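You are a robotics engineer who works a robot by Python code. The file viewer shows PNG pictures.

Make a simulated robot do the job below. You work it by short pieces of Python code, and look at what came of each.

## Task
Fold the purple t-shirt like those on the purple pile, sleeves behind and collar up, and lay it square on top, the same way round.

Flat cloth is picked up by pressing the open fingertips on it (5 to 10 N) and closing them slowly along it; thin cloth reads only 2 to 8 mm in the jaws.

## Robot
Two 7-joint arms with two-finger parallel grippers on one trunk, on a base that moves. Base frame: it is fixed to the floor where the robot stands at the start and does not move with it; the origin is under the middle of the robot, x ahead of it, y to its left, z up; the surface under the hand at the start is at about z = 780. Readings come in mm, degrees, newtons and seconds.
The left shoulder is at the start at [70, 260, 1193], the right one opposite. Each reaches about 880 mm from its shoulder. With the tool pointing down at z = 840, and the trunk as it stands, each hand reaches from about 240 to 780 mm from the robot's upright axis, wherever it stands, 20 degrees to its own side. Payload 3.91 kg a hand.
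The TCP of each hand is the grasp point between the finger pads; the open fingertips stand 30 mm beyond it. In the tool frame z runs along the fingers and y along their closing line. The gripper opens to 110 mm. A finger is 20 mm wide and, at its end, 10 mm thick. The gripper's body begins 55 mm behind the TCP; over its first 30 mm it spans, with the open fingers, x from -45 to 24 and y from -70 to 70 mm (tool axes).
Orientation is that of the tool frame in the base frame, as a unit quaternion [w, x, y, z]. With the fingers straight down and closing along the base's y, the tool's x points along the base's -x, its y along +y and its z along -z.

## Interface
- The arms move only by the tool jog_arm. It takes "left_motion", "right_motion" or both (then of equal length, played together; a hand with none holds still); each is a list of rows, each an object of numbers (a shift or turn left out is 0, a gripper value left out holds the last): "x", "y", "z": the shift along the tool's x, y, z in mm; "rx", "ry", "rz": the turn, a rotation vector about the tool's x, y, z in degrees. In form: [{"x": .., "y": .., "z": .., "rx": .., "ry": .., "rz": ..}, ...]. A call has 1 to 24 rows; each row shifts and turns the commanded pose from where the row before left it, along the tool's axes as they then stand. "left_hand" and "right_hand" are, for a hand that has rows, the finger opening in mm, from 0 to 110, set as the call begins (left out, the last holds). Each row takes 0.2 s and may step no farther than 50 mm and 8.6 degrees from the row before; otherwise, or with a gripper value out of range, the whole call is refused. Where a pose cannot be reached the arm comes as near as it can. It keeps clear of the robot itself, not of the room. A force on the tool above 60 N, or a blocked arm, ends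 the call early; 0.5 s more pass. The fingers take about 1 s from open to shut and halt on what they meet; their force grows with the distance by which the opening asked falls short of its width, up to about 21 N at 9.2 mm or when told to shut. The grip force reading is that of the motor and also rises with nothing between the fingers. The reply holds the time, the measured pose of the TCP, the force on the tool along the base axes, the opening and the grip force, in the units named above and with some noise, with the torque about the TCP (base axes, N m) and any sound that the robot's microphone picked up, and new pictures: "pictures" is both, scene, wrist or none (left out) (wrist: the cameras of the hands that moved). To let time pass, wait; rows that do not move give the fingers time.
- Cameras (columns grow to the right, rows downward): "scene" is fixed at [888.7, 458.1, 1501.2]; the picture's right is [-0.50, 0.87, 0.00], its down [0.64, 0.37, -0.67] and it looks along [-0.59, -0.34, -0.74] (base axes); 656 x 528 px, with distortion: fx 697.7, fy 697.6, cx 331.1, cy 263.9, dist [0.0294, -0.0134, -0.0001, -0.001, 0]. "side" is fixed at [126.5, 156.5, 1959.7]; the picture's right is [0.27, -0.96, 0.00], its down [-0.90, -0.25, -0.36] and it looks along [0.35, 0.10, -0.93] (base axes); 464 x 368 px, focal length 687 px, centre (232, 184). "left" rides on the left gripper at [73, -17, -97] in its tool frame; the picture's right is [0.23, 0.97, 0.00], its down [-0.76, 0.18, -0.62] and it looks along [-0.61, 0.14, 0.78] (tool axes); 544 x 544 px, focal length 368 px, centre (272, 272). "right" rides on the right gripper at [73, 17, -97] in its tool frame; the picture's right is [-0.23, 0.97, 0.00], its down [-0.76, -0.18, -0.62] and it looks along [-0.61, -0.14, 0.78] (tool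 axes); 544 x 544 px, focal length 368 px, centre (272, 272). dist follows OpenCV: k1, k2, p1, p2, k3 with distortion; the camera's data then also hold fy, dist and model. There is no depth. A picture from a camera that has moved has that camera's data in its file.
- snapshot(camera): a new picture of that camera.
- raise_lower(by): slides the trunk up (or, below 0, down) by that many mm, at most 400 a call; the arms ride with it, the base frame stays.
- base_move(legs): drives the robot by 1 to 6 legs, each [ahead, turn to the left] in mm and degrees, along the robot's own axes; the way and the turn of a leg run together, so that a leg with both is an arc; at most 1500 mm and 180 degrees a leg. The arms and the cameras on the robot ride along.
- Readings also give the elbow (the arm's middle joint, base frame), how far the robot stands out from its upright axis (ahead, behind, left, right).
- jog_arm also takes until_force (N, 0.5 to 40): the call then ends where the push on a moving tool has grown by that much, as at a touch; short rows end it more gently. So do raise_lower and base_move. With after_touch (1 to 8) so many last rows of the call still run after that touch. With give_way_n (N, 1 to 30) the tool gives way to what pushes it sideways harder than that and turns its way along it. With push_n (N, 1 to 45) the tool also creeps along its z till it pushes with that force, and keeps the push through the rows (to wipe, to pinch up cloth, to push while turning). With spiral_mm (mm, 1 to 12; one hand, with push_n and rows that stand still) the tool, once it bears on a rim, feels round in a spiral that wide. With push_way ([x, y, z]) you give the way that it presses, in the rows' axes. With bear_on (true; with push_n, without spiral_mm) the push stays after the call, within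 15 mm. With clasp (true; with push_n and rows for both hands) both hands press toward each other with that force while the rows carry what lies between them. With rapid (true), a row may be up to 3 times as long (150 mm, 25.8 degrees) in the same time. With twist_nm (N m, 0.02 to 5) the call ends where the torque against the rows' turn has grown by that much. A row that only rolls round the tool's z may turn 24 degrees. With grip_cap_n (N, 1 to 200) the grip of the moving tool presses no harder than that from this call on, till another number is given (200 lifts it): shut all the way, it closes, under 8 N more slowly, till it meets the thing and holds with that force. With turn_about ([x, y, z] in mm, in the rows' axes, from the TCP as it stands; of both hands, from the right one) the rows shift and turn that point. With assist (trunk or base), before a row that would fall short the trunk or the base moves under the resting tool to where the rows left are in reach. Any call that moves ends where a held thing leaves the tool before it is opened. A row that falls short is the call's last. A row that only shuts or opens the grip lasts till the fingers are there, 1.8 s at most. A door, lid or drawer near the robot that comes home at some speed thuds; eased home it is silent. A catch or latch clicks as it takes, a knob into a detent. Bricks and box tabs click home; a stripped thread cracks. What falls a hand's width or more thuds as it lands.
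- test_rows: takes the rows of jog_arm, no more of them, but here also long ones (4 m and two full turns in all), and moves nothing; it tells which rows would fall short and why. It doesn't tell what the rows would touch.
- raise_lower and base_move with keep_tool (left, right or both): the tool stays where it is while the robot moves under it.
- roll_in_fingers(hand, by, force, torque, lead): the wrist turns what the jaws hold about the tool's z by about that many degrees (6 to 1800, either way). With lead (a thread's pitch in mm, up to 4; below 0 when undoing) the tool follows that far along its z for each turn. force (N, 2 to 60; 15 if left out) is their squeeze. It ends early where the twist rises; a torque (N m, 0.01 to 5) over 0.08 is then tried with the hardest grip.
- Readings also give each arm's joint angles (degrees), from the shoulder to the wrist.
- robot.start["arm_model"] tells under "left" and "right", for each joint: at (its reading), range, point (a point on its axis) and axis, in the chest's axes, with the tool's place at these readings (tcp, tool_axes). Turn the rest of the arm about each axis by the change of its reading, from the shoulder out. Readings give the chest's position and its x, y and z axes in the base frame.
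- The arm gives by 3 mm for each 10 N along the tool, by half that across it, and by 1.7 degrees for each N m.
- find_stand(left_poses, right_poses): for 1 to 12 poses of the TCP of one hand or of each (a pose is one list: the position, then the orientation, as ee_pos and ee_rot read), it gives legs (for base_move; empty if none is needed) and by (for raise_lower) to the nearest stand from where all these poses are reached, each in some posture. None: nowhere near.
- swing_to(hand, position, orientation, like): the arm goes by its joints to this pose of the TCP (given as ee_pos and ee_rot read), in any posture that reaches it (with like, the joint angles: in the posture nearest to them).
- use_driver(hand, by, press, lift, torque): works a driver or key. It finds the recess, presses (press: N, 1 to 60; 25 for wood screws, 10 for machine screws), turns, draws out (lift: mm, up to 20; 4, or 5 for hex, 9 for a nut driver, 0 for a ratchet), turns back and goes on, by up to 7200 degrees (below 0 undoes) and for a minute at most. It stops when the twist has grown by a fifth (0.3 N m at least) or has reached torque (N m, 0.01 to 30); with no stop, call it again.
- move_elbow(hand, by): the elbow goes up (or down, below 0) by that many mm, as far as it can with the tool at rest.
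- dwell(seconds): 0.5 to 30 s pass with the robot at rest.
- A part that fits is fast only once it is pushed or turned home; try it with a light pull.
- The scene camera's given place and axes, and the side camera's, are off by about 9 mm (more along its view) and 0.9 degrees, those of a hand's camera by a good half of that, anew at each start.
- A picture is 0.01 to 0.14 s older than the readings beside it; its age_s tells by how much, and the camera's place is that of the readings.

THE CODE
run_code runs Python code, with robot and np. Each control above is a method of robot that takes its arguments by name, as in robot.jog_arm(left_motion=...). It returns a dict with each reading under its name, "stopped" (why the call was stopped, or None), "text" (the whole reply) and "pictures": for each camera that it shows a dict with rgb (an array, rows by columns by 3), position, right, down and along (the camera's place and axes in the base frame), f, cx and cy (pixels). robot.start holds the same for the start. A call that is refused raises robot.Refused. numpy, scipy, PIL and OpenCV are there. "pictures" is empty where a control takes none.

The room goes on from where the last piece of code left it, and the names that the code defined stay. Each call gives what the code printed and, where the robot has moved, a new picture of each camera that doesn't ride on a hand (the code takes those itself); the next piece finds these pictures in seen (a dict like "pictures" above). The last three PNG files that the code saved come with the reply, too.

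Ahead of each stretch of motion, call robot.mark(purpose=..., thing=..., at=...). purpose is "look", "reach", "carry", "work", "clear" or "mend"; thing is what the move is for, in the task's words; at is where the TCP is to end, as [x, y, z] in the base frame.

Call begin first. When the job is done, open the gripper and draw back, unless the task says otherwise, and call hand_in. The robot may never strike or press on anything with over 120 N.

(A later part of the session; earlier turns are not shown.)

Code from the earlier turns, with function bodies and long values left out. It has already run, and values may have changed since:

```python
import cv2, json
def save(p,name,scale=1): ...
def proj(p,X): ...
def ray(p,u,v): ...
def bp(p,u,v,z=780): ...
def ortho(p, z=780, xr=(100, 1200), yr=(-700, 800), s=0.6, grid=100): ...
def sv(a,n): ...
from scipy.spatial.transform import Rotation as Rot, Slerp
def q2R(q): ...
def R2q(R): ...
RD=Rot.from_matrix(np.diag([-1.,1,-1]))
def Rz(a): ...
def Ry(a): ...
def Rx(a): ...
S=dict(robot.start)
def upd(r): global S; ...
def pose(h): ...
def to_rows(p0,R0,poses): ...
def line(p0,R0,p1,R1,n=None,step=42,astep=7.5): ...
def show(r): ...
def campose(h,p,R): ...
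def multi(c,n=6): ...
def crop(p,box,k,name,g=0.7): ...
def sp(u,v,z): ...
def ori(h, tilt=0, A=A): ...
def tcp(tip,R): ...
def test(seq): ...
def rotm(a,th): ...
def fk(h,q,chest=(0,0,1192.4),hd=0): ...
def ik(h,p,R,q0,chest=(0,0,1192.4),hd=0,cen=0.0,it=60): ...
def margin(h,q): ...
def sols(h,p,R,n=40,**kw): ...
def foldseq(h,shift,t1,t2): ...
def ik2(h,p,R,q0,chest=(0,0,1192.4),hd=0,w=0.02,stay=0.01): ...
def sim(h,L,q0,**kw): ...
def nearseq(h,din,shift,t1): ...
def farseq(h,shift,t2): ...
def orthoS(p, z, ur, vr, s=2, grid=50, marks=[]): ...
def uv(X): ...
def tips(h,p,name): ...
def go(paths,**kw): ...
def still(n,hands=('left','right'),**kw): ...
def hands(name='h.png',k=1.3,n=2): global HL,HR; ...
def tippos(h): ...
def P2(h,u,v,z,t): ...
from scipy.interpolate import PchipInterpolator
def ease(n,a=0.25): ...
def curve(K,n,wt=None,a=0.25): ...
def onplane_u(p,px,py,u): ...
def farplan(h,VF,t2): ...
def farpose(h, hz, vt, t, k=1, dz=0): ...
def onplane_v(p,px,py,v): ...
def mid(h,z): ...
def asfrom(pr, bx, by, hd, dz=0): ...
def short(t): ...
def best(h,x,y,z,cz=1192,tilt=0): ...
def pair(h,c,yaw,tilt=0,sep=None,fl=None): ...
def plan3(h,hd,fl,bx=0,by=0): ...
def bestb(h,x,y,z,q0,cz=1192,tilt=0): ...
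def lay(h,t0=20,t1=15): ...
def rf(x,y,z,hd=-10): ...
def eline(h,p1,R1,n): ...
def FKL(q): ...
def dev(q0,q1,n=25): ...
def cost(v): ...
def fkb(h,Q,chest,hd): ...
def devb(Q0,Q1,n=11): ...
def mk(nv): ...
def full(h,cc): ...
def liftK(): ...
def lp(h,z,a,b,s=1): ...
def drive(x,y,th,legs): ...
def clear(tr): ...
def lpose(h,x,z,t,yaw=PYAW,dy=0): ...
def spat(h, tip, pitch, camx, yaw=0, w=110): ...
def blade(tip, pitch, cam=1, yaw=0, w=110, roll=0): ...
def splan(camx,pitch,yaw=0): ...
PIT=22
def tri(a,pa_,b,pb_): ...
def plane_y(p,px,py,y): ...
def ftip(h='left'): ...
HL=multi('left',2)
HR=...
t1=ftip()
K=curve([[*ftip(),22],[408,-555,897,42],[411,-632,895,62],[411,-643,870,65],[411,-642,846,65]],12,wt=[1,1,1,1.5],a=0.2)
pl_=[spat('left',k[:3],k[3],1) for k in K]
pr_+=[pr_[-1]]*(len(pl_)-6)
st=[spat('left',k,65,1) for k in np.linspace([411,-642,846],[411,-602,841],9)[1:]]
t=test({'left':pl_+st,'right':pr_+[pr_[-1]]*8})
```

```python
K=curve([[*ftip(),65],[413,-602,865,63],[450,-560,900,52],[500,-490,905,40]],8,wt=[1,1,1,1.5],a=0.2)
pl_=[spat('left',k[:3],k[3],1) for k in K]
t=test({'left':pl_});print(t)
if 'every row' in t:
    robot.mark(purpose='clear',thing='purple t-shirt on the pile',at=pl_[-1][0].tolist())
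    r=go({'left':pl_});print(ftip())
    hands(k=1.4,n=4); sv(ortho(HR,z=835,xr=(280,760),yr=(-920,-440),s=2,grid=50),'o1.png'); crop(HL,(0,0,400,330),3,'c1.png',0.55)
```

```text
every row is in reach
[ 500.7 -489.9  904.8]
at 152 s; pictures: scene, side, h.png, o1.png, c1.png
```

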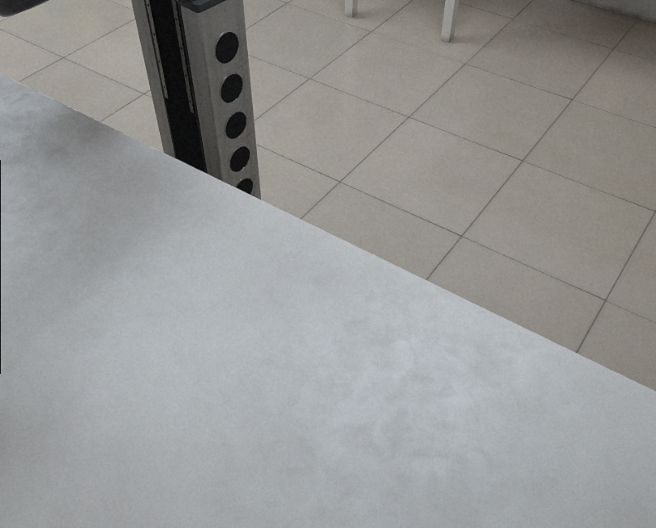

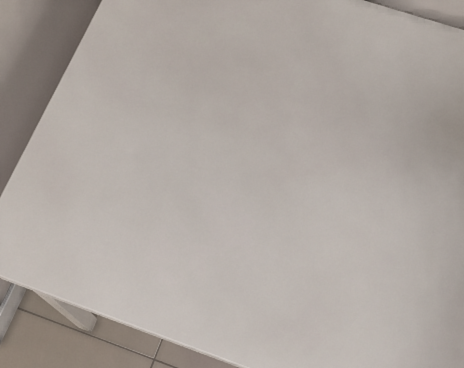

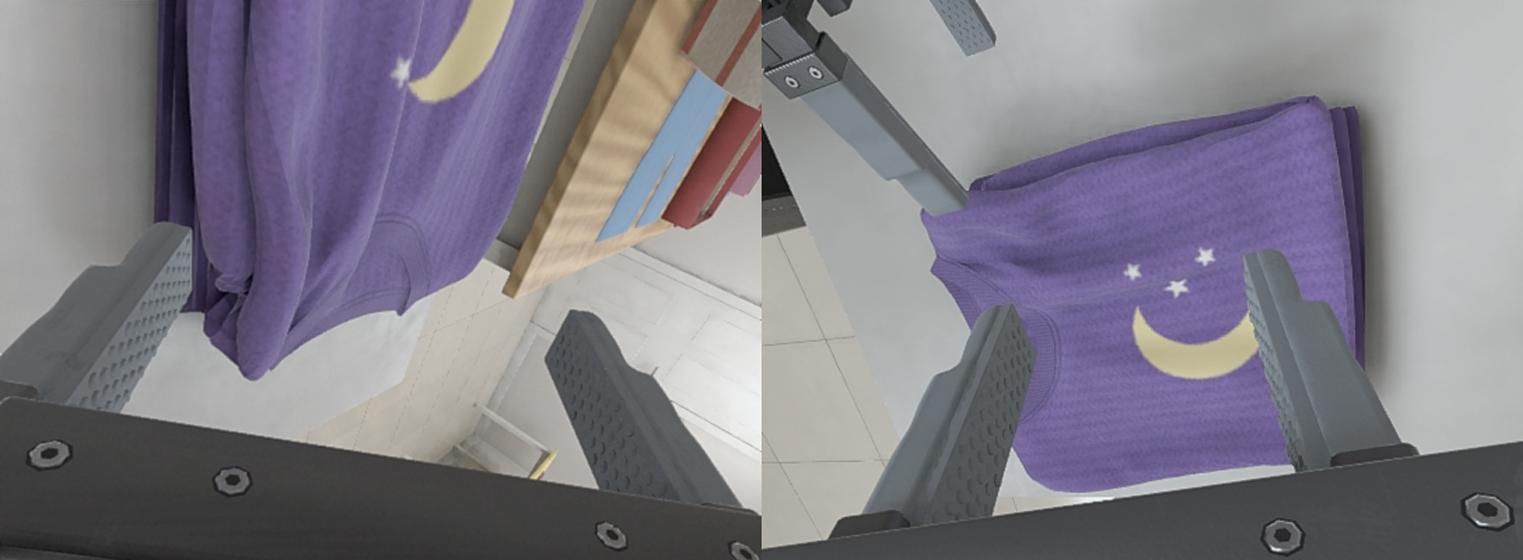

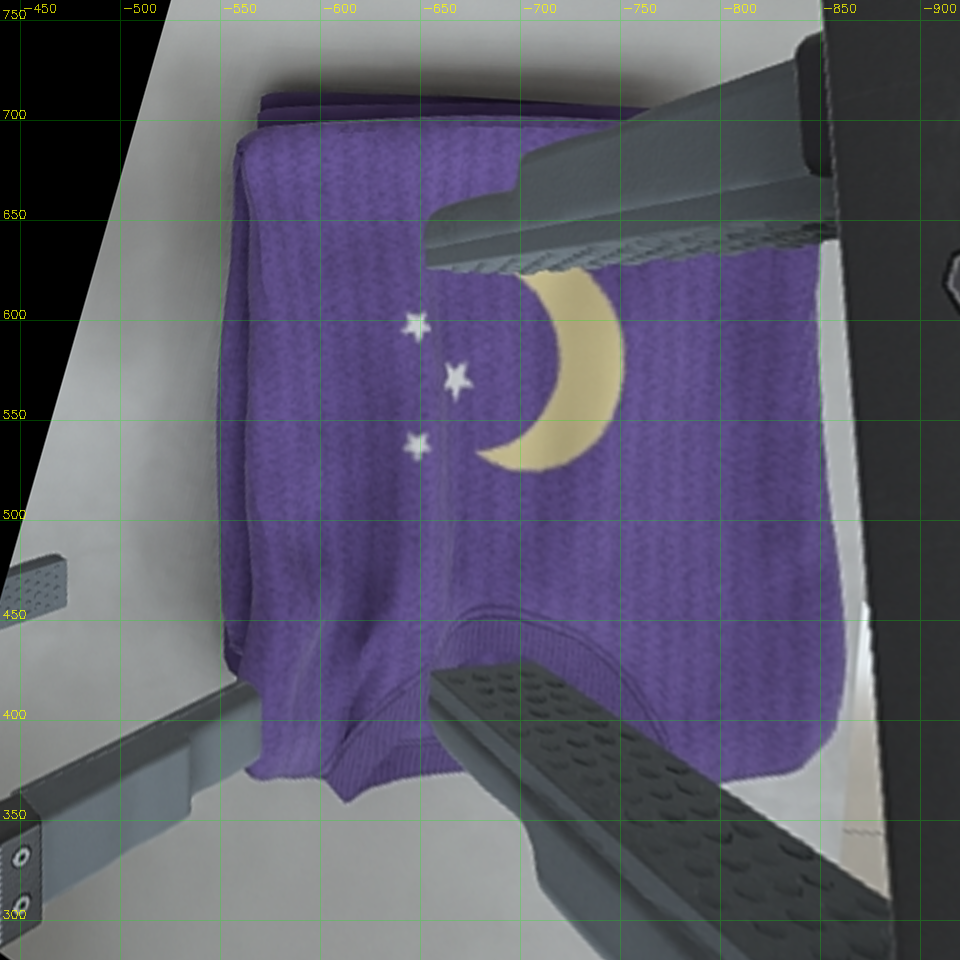

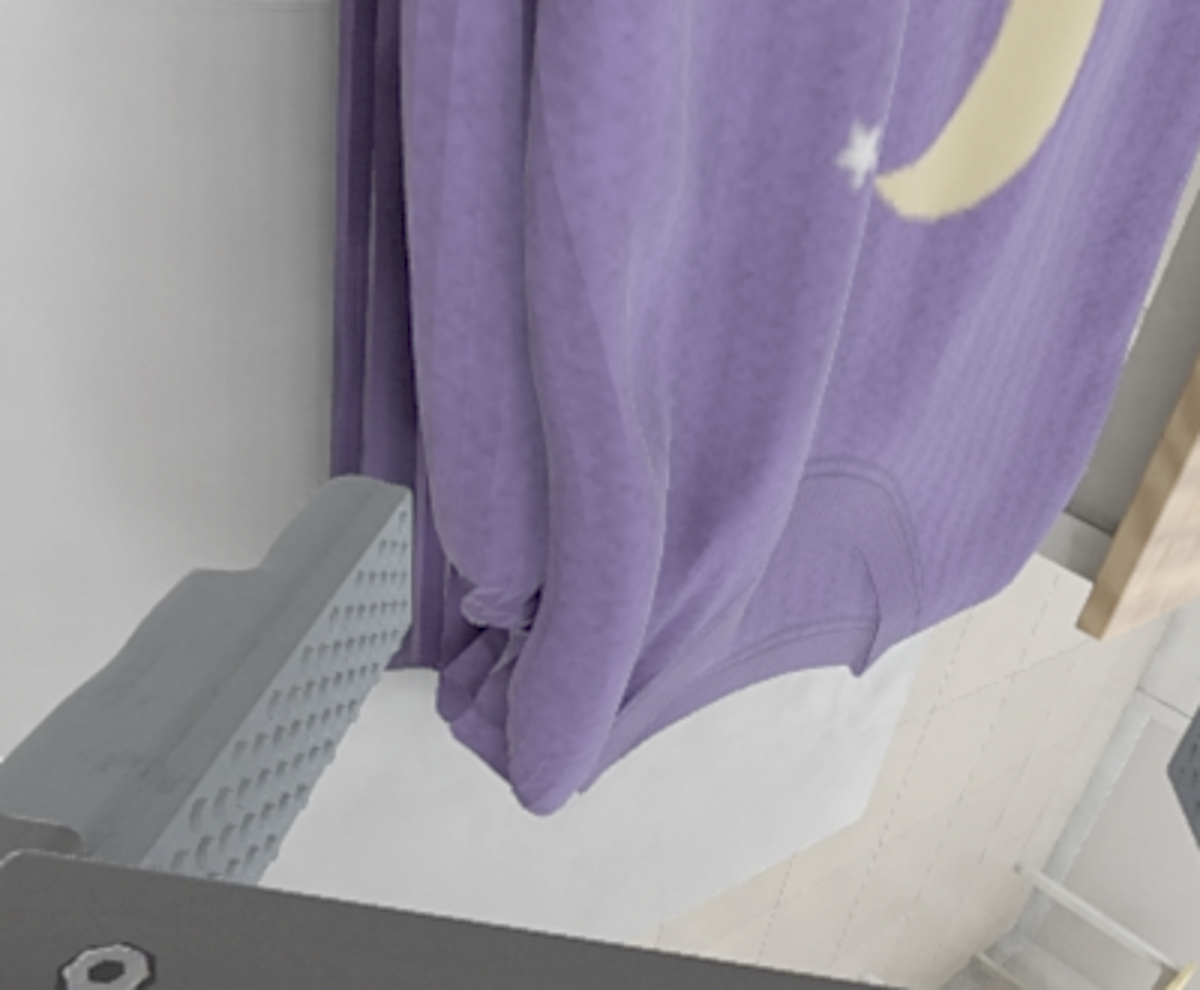

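```python
for nm,a,b in[('star',(265,193.6),(286,51.7)),('upper corner',(114,152),(181.7,270.7)),('moon tip',(268.5,219),(292,59)),('lower kink',(149,133),(156,200)),('neck L',(120.5,192),(194,264))]:
    print(nm,tri(HR,a,HL,b))
for y in(-585,-595,-605): print(y,[plane_y(HL,*p,y).tolist() for p in[(222,170),(212,220)]])
p1=np.array([500,-965,1010.]); R1=Rx(45)*Rz(-90)*RD
p0,R0=pose('right'); sl=Slerp([0,1],Rot.concatenate([R0,R1])); E=ease(12)
pr_=[(k,sl(e)) for k,e in zip(PchipInterpolator([0,0.6,1],[p0,[540,-830,1090],p1])(E),E)]
print(test({'right':pr_}))
c=campose('right',p1,R1); print(c['position'],[proj(c,X).round().tolist() for X in([400,-860,820],[690,-850,820],[400,-560,840],[350,-700,830])])
```

```text
star (array([ 541.2, -645.1,  852.6]), np.float64(2.5))
upper corner (array([ 393.4, -566.4,  862.6]), np.float64(3.2))
moon tip (array([ 533. , -678.9,  834.7]), np.float64(2.2))
lower kink (array([ 437. , -558. ,  842.1]), np.float64(15.4))
neck L (array([ 356.2, -612.8,  828.2]), np.float64(2.2))
-585 [[474.7, -585.0, 868.8], [436.3, -585.0, 867.1]]
-595 [[468.7, -595.0, 859.8], [427.9, -595.0, 857.9]]
-605 [[462.7, -605.0, 850.7], [419.6, -605.0, 848.7]]
every row is in reach
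[ 517.         -981.97056275 1130.2081528 ] [[181.0, 198.0], [516.0, 112.0], [131.0, -106.0], [106.0, 47.0]]
at 152 s; pictures: scene, side
```

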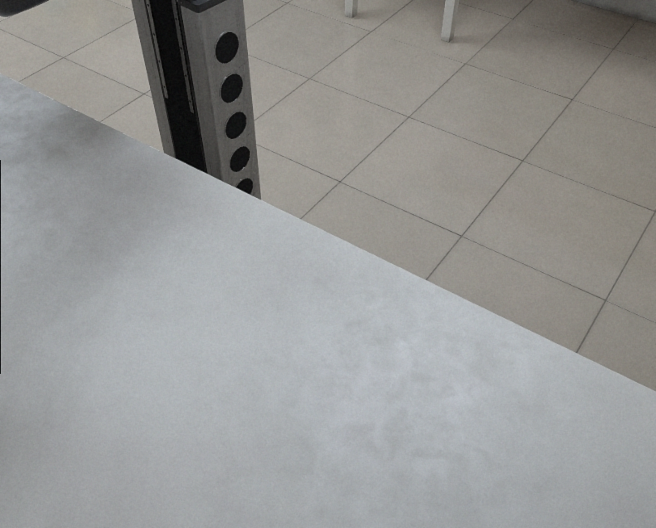

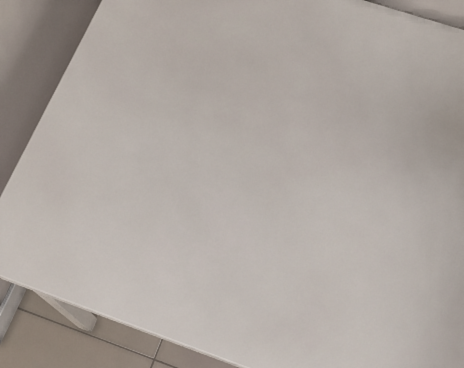

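```python
HRb=HR
robot.mark(purpose='look',thing='purple t-shirt on the pile, right side',at=p1.tolist())
r=go({'right':pr_});show(r)
HR=multi('right',4); crop(HR,(0,0,544,330),2,'c1.png',0.6); sv(ortho(HR,z=825,xr=(280,760),yr=(-950,-600),s=2,grid=50),'o1.png')
```

```text
t 155.3 stopped None
left [500.7, -505.6, 970.0] ypr [-179.8   -0.2   50.1] F [-0.1, 0.4, 0.0] w 109.8 g 0.1 q [101.3, 33.9, -119.9, 118.0, -14.8, -2.8, -0.4] el [484.0, -90.0, 1242.0]
right [499.2, -964.5, 1008.6] ypr [-89.8  45.4  -0. ] F [-0.2, -0.2, -0.4] w 63.8 g 0.1 q [112.1, 45.1, -139.5, 64.1, -47.7, 72.5, -157.4] el [252.0, -1026.0, 1276.0]
base [13.8, -462.2, -10.7] chest [12.3, -458.2, 1192.1]
at 155 s; pictures: scene, side, c1.png, o1.png
```

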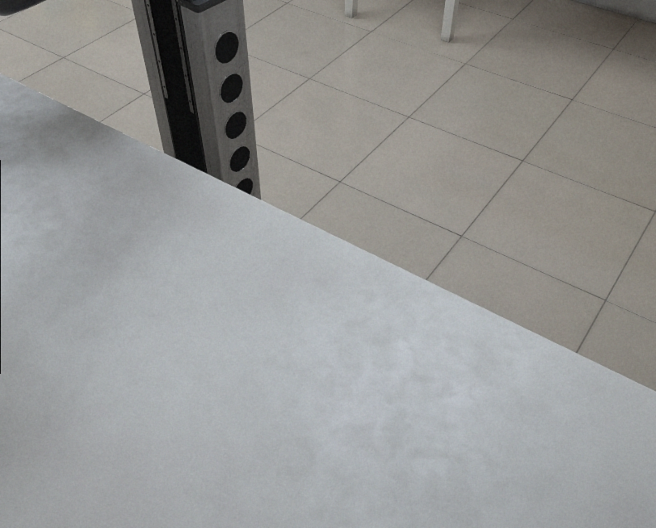

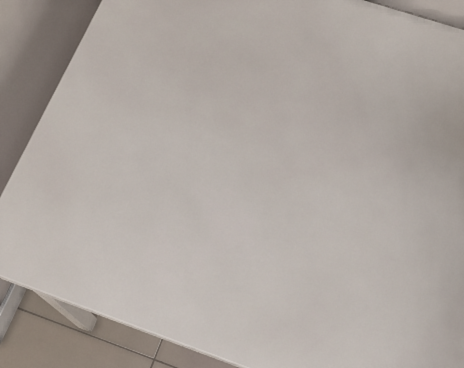

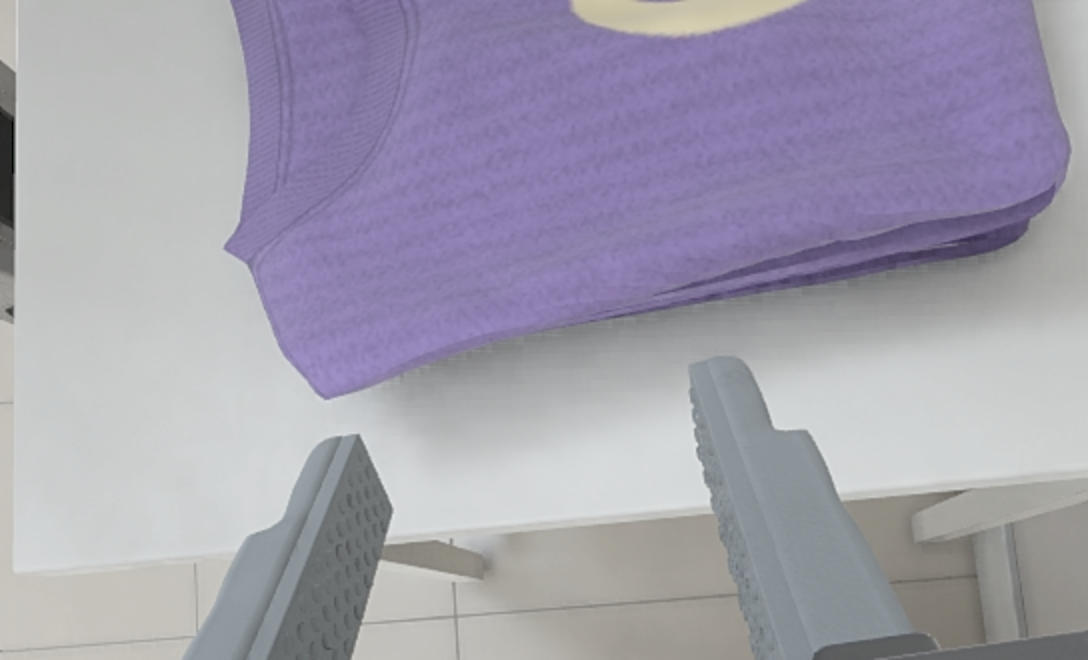

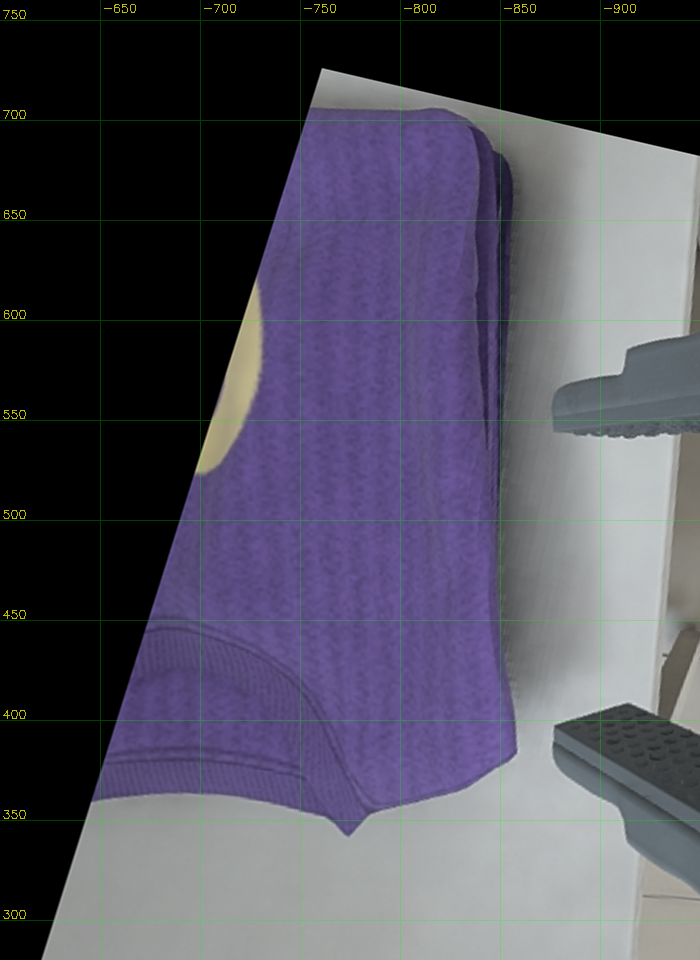

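```python
K=curve([[*ftip(),40],[445,-575,892,24],[424,-606,868,15],[422,-606,843,15]],9,wt=[1,1,1,1.5],a=0.2)
pl_=[spat('left',k[:3],k[3],1) for k in K]
t=test({'left':pl_+[spat('left',[422,-598,830],15,1)]});print(t)
if 'every row' in t:
    robot.mark(purpose='mend',thing='purple t-shirt, pat the shoulder flat',at=spat('left',[422,-600,835],15,1)[0].tolist())
    r=go({'left':pl_});print(ftip(),S['left_wrist_force'])
    p0,R0=pose('left'); dn=R0.inv().apply([0,0,-1]).tolist()
    K=[np.zeros(3)]*4+[np.array([0,7,0])*k/5 for k in range(1,6)]
    r=go({'left':[(p0+k,R0) for k in K]},push_n=6,push_way=dn);print(ftip(),S['left_wrist_force'])
    K=curve([[*ftip(),15],[422,-598,870,17],[450,-560,900,28],[500,-490,905,40]],8,wt=[1,1,1,1.5],a=0.2)
    pl_=[spat('left',k[:3],k[3],1) for k in K]
    robot.mark(purpose='clear',thing='purple t-shirt on the pile',at=pl_[-1][0].tolist())
    HLb=HL
    r=go({'left':pl_});print(ftip())
    HL=multi('left',4)
    a=np.hstack([HLb['rgb'][:320,60:400],HL['rgb'][:320,60:400]]); sv(cv2.resize(((a/255.)**0.55*255).astype(np.uint8),None,fx=2.3,fy=2.3,interpolation=cv2.INTER_CUBIC),'l.png')
```

```text
every row is in reach
[ 421.8 -605.5  843.5] [0.1, 0.4, 1.1]
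[ 421.4 -599.1  835.6] [-0.2, -0.8, 2.2]
[ 500.3 -489.7  904.4]
at 162 s; pictures: scene, side, l.png
```

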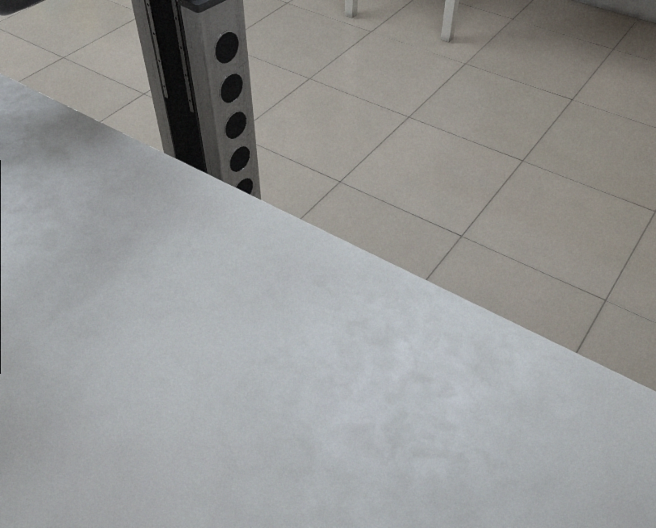

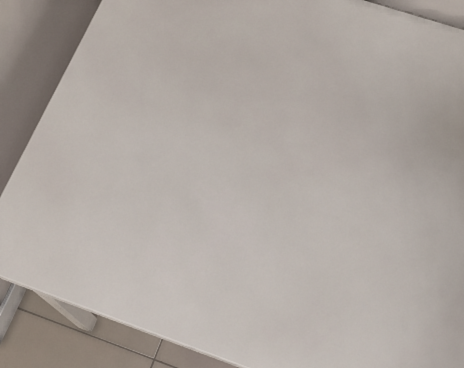

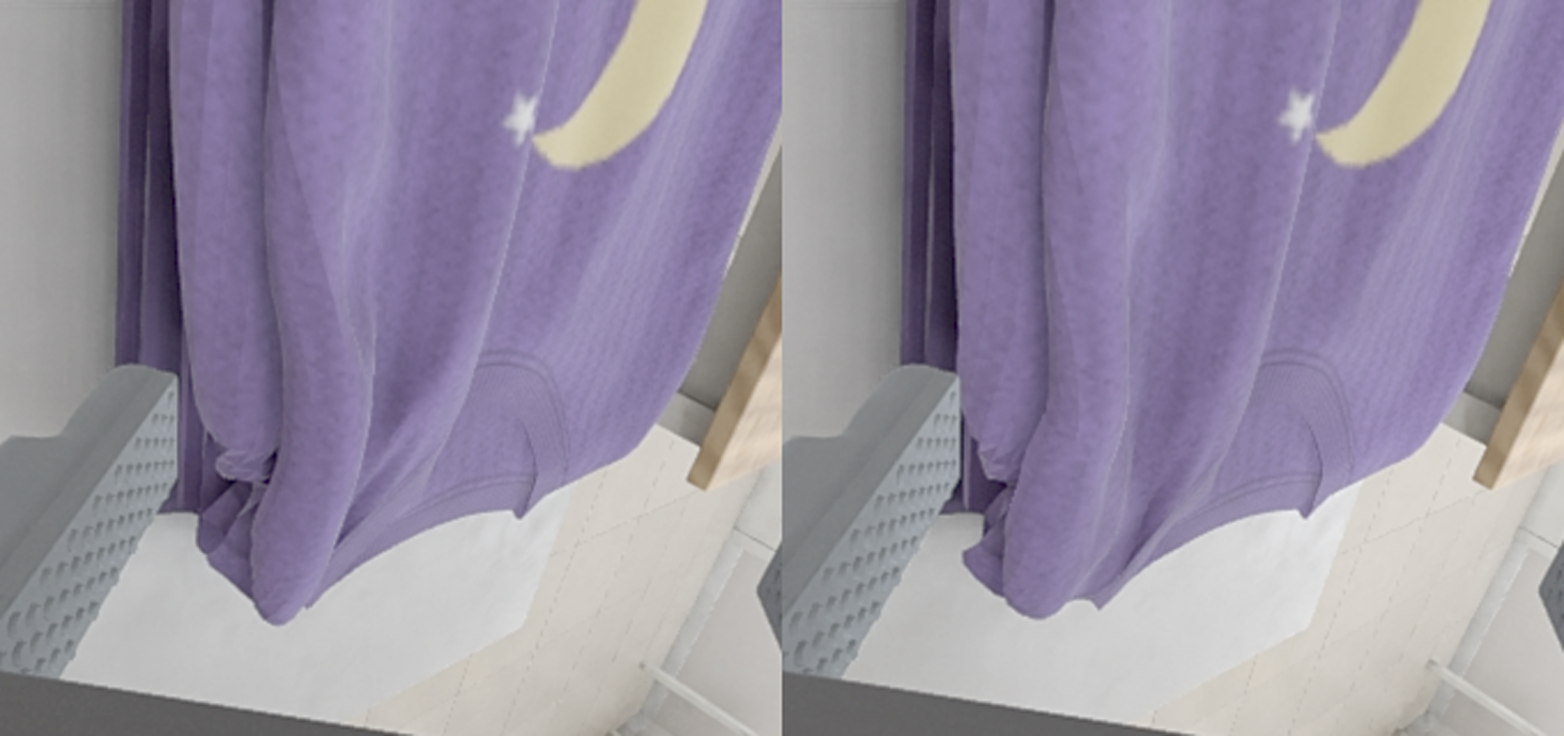

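```python
pl1=np.array([540,-520,1110.]); Rl1=Ry(-18)*spat('left',[0,0,0],68,1)[1]
c=campose('left',pl1,Rl1); print(c['position'].round(),[proj(c,X).round().tolist() for X in([400,-860,830],[700,-850,830],[400,-550,840],[700,-550,840],[345,-700,830])])
paths={'left':eline('left',pl1,Rl1,9),'right':eline('right',[430,-930,1090],Rx(15)*Rz(-90)*RD,9)}
t=test(paths);print(t)
if 'every row' in t:
    robot.mark(purpose='clear',thing='purple t-shirt on the pile',at=pl1.tolist())
    r=go(paths,left_hand=110,right_hand=110);show(r)
    HLc=HL; HL=multi('left',4); save(HL,'l.png',2); sv(ortho(HL,z=838,xr=(280,760),yr=(-920,-440),s=2,grid=50),'o1.png')
```

```text
[ 584. -468. 1212.] [[388.0, 272.0], [439.0, 38.0], [182.0, 293.0], [187.0, -39.0], [290.0, 317.0]]
every row is in reach
t 163.9 stopped None
left [539.8, -520.7, 1110.3] ypr [-179.8   17.9   22.1] F [-0.1, 0.3, -0.1] w 109.8 g 0.0 q [131.1, 14.5, -118.4, 111.9, -43.2, 7.0, 18.4] el [428.0, -201.0, 1427.0]
right [430.1, -929.2, 1089.5] ypr [-90.5  14.8  -0.1] F [0.1, -0.4, 0.1] w 109.8 g 0.0 q [133.6, 50.1, -130.1, 98.6, -72.5, 37.7, -144.4] el [182.0, -1035.0, 1359.0]
base [13.8, -462.2, -10.7] chest [12.5, -458.3, 1193.3]
at 164 s; pictures: scene, side, l.png, o1.png
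```

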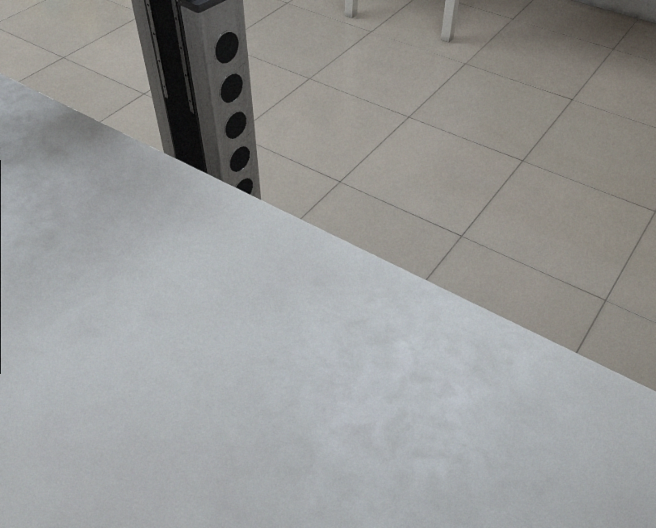

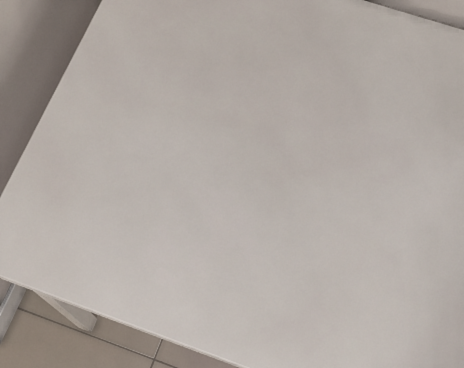

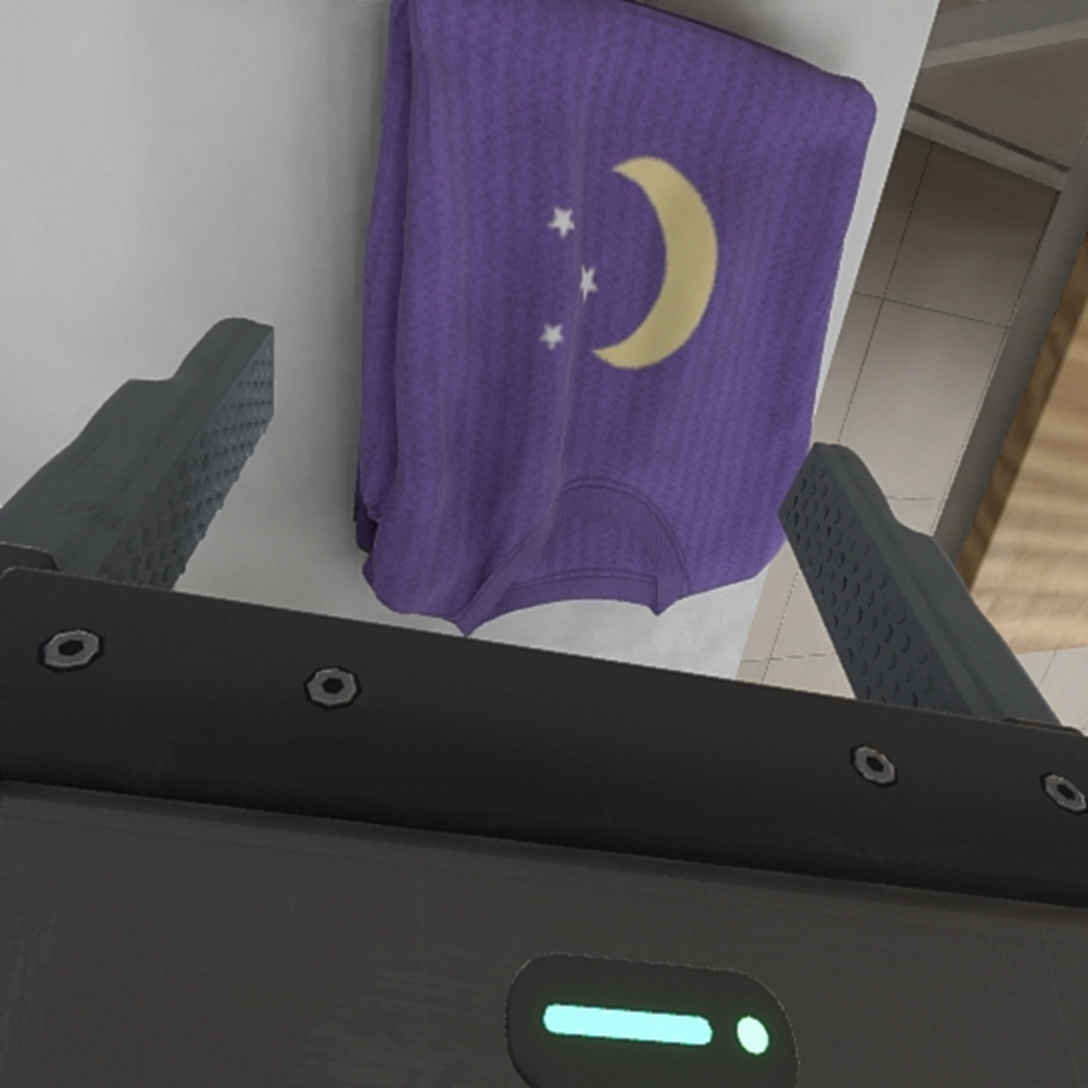

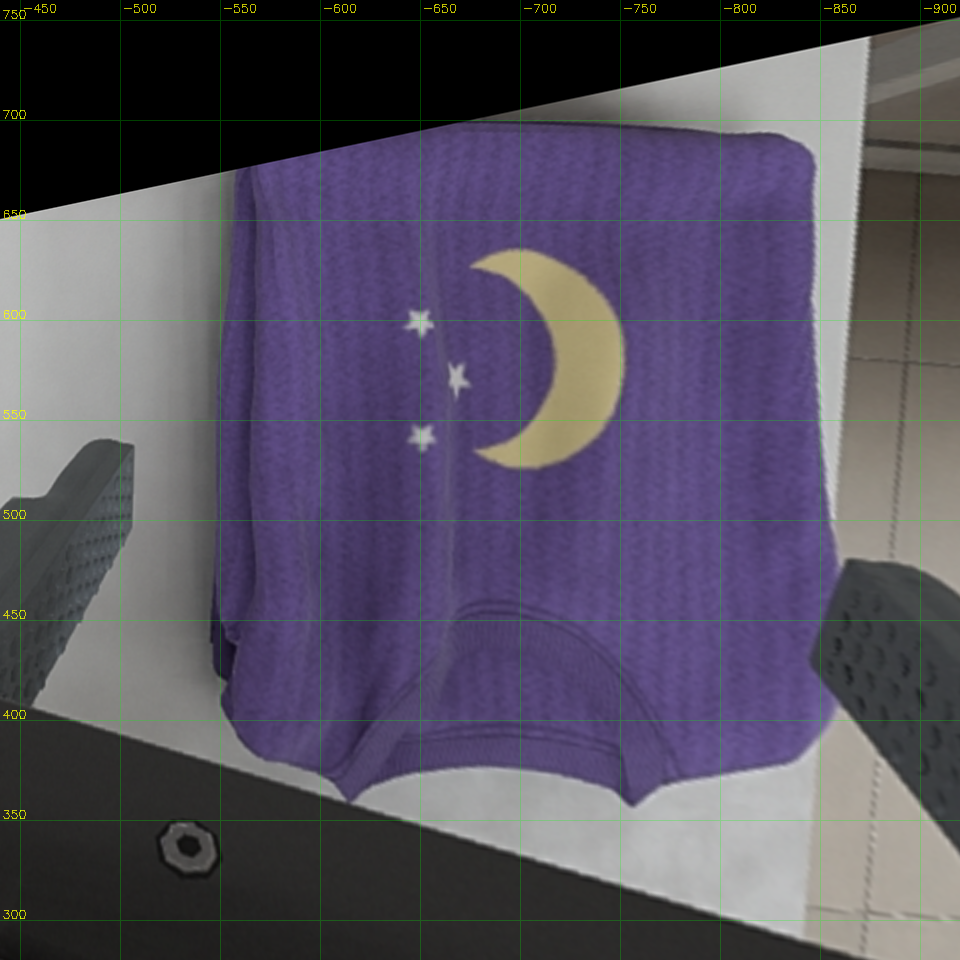

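Request:
hand_in()

```text
Handed in.
```

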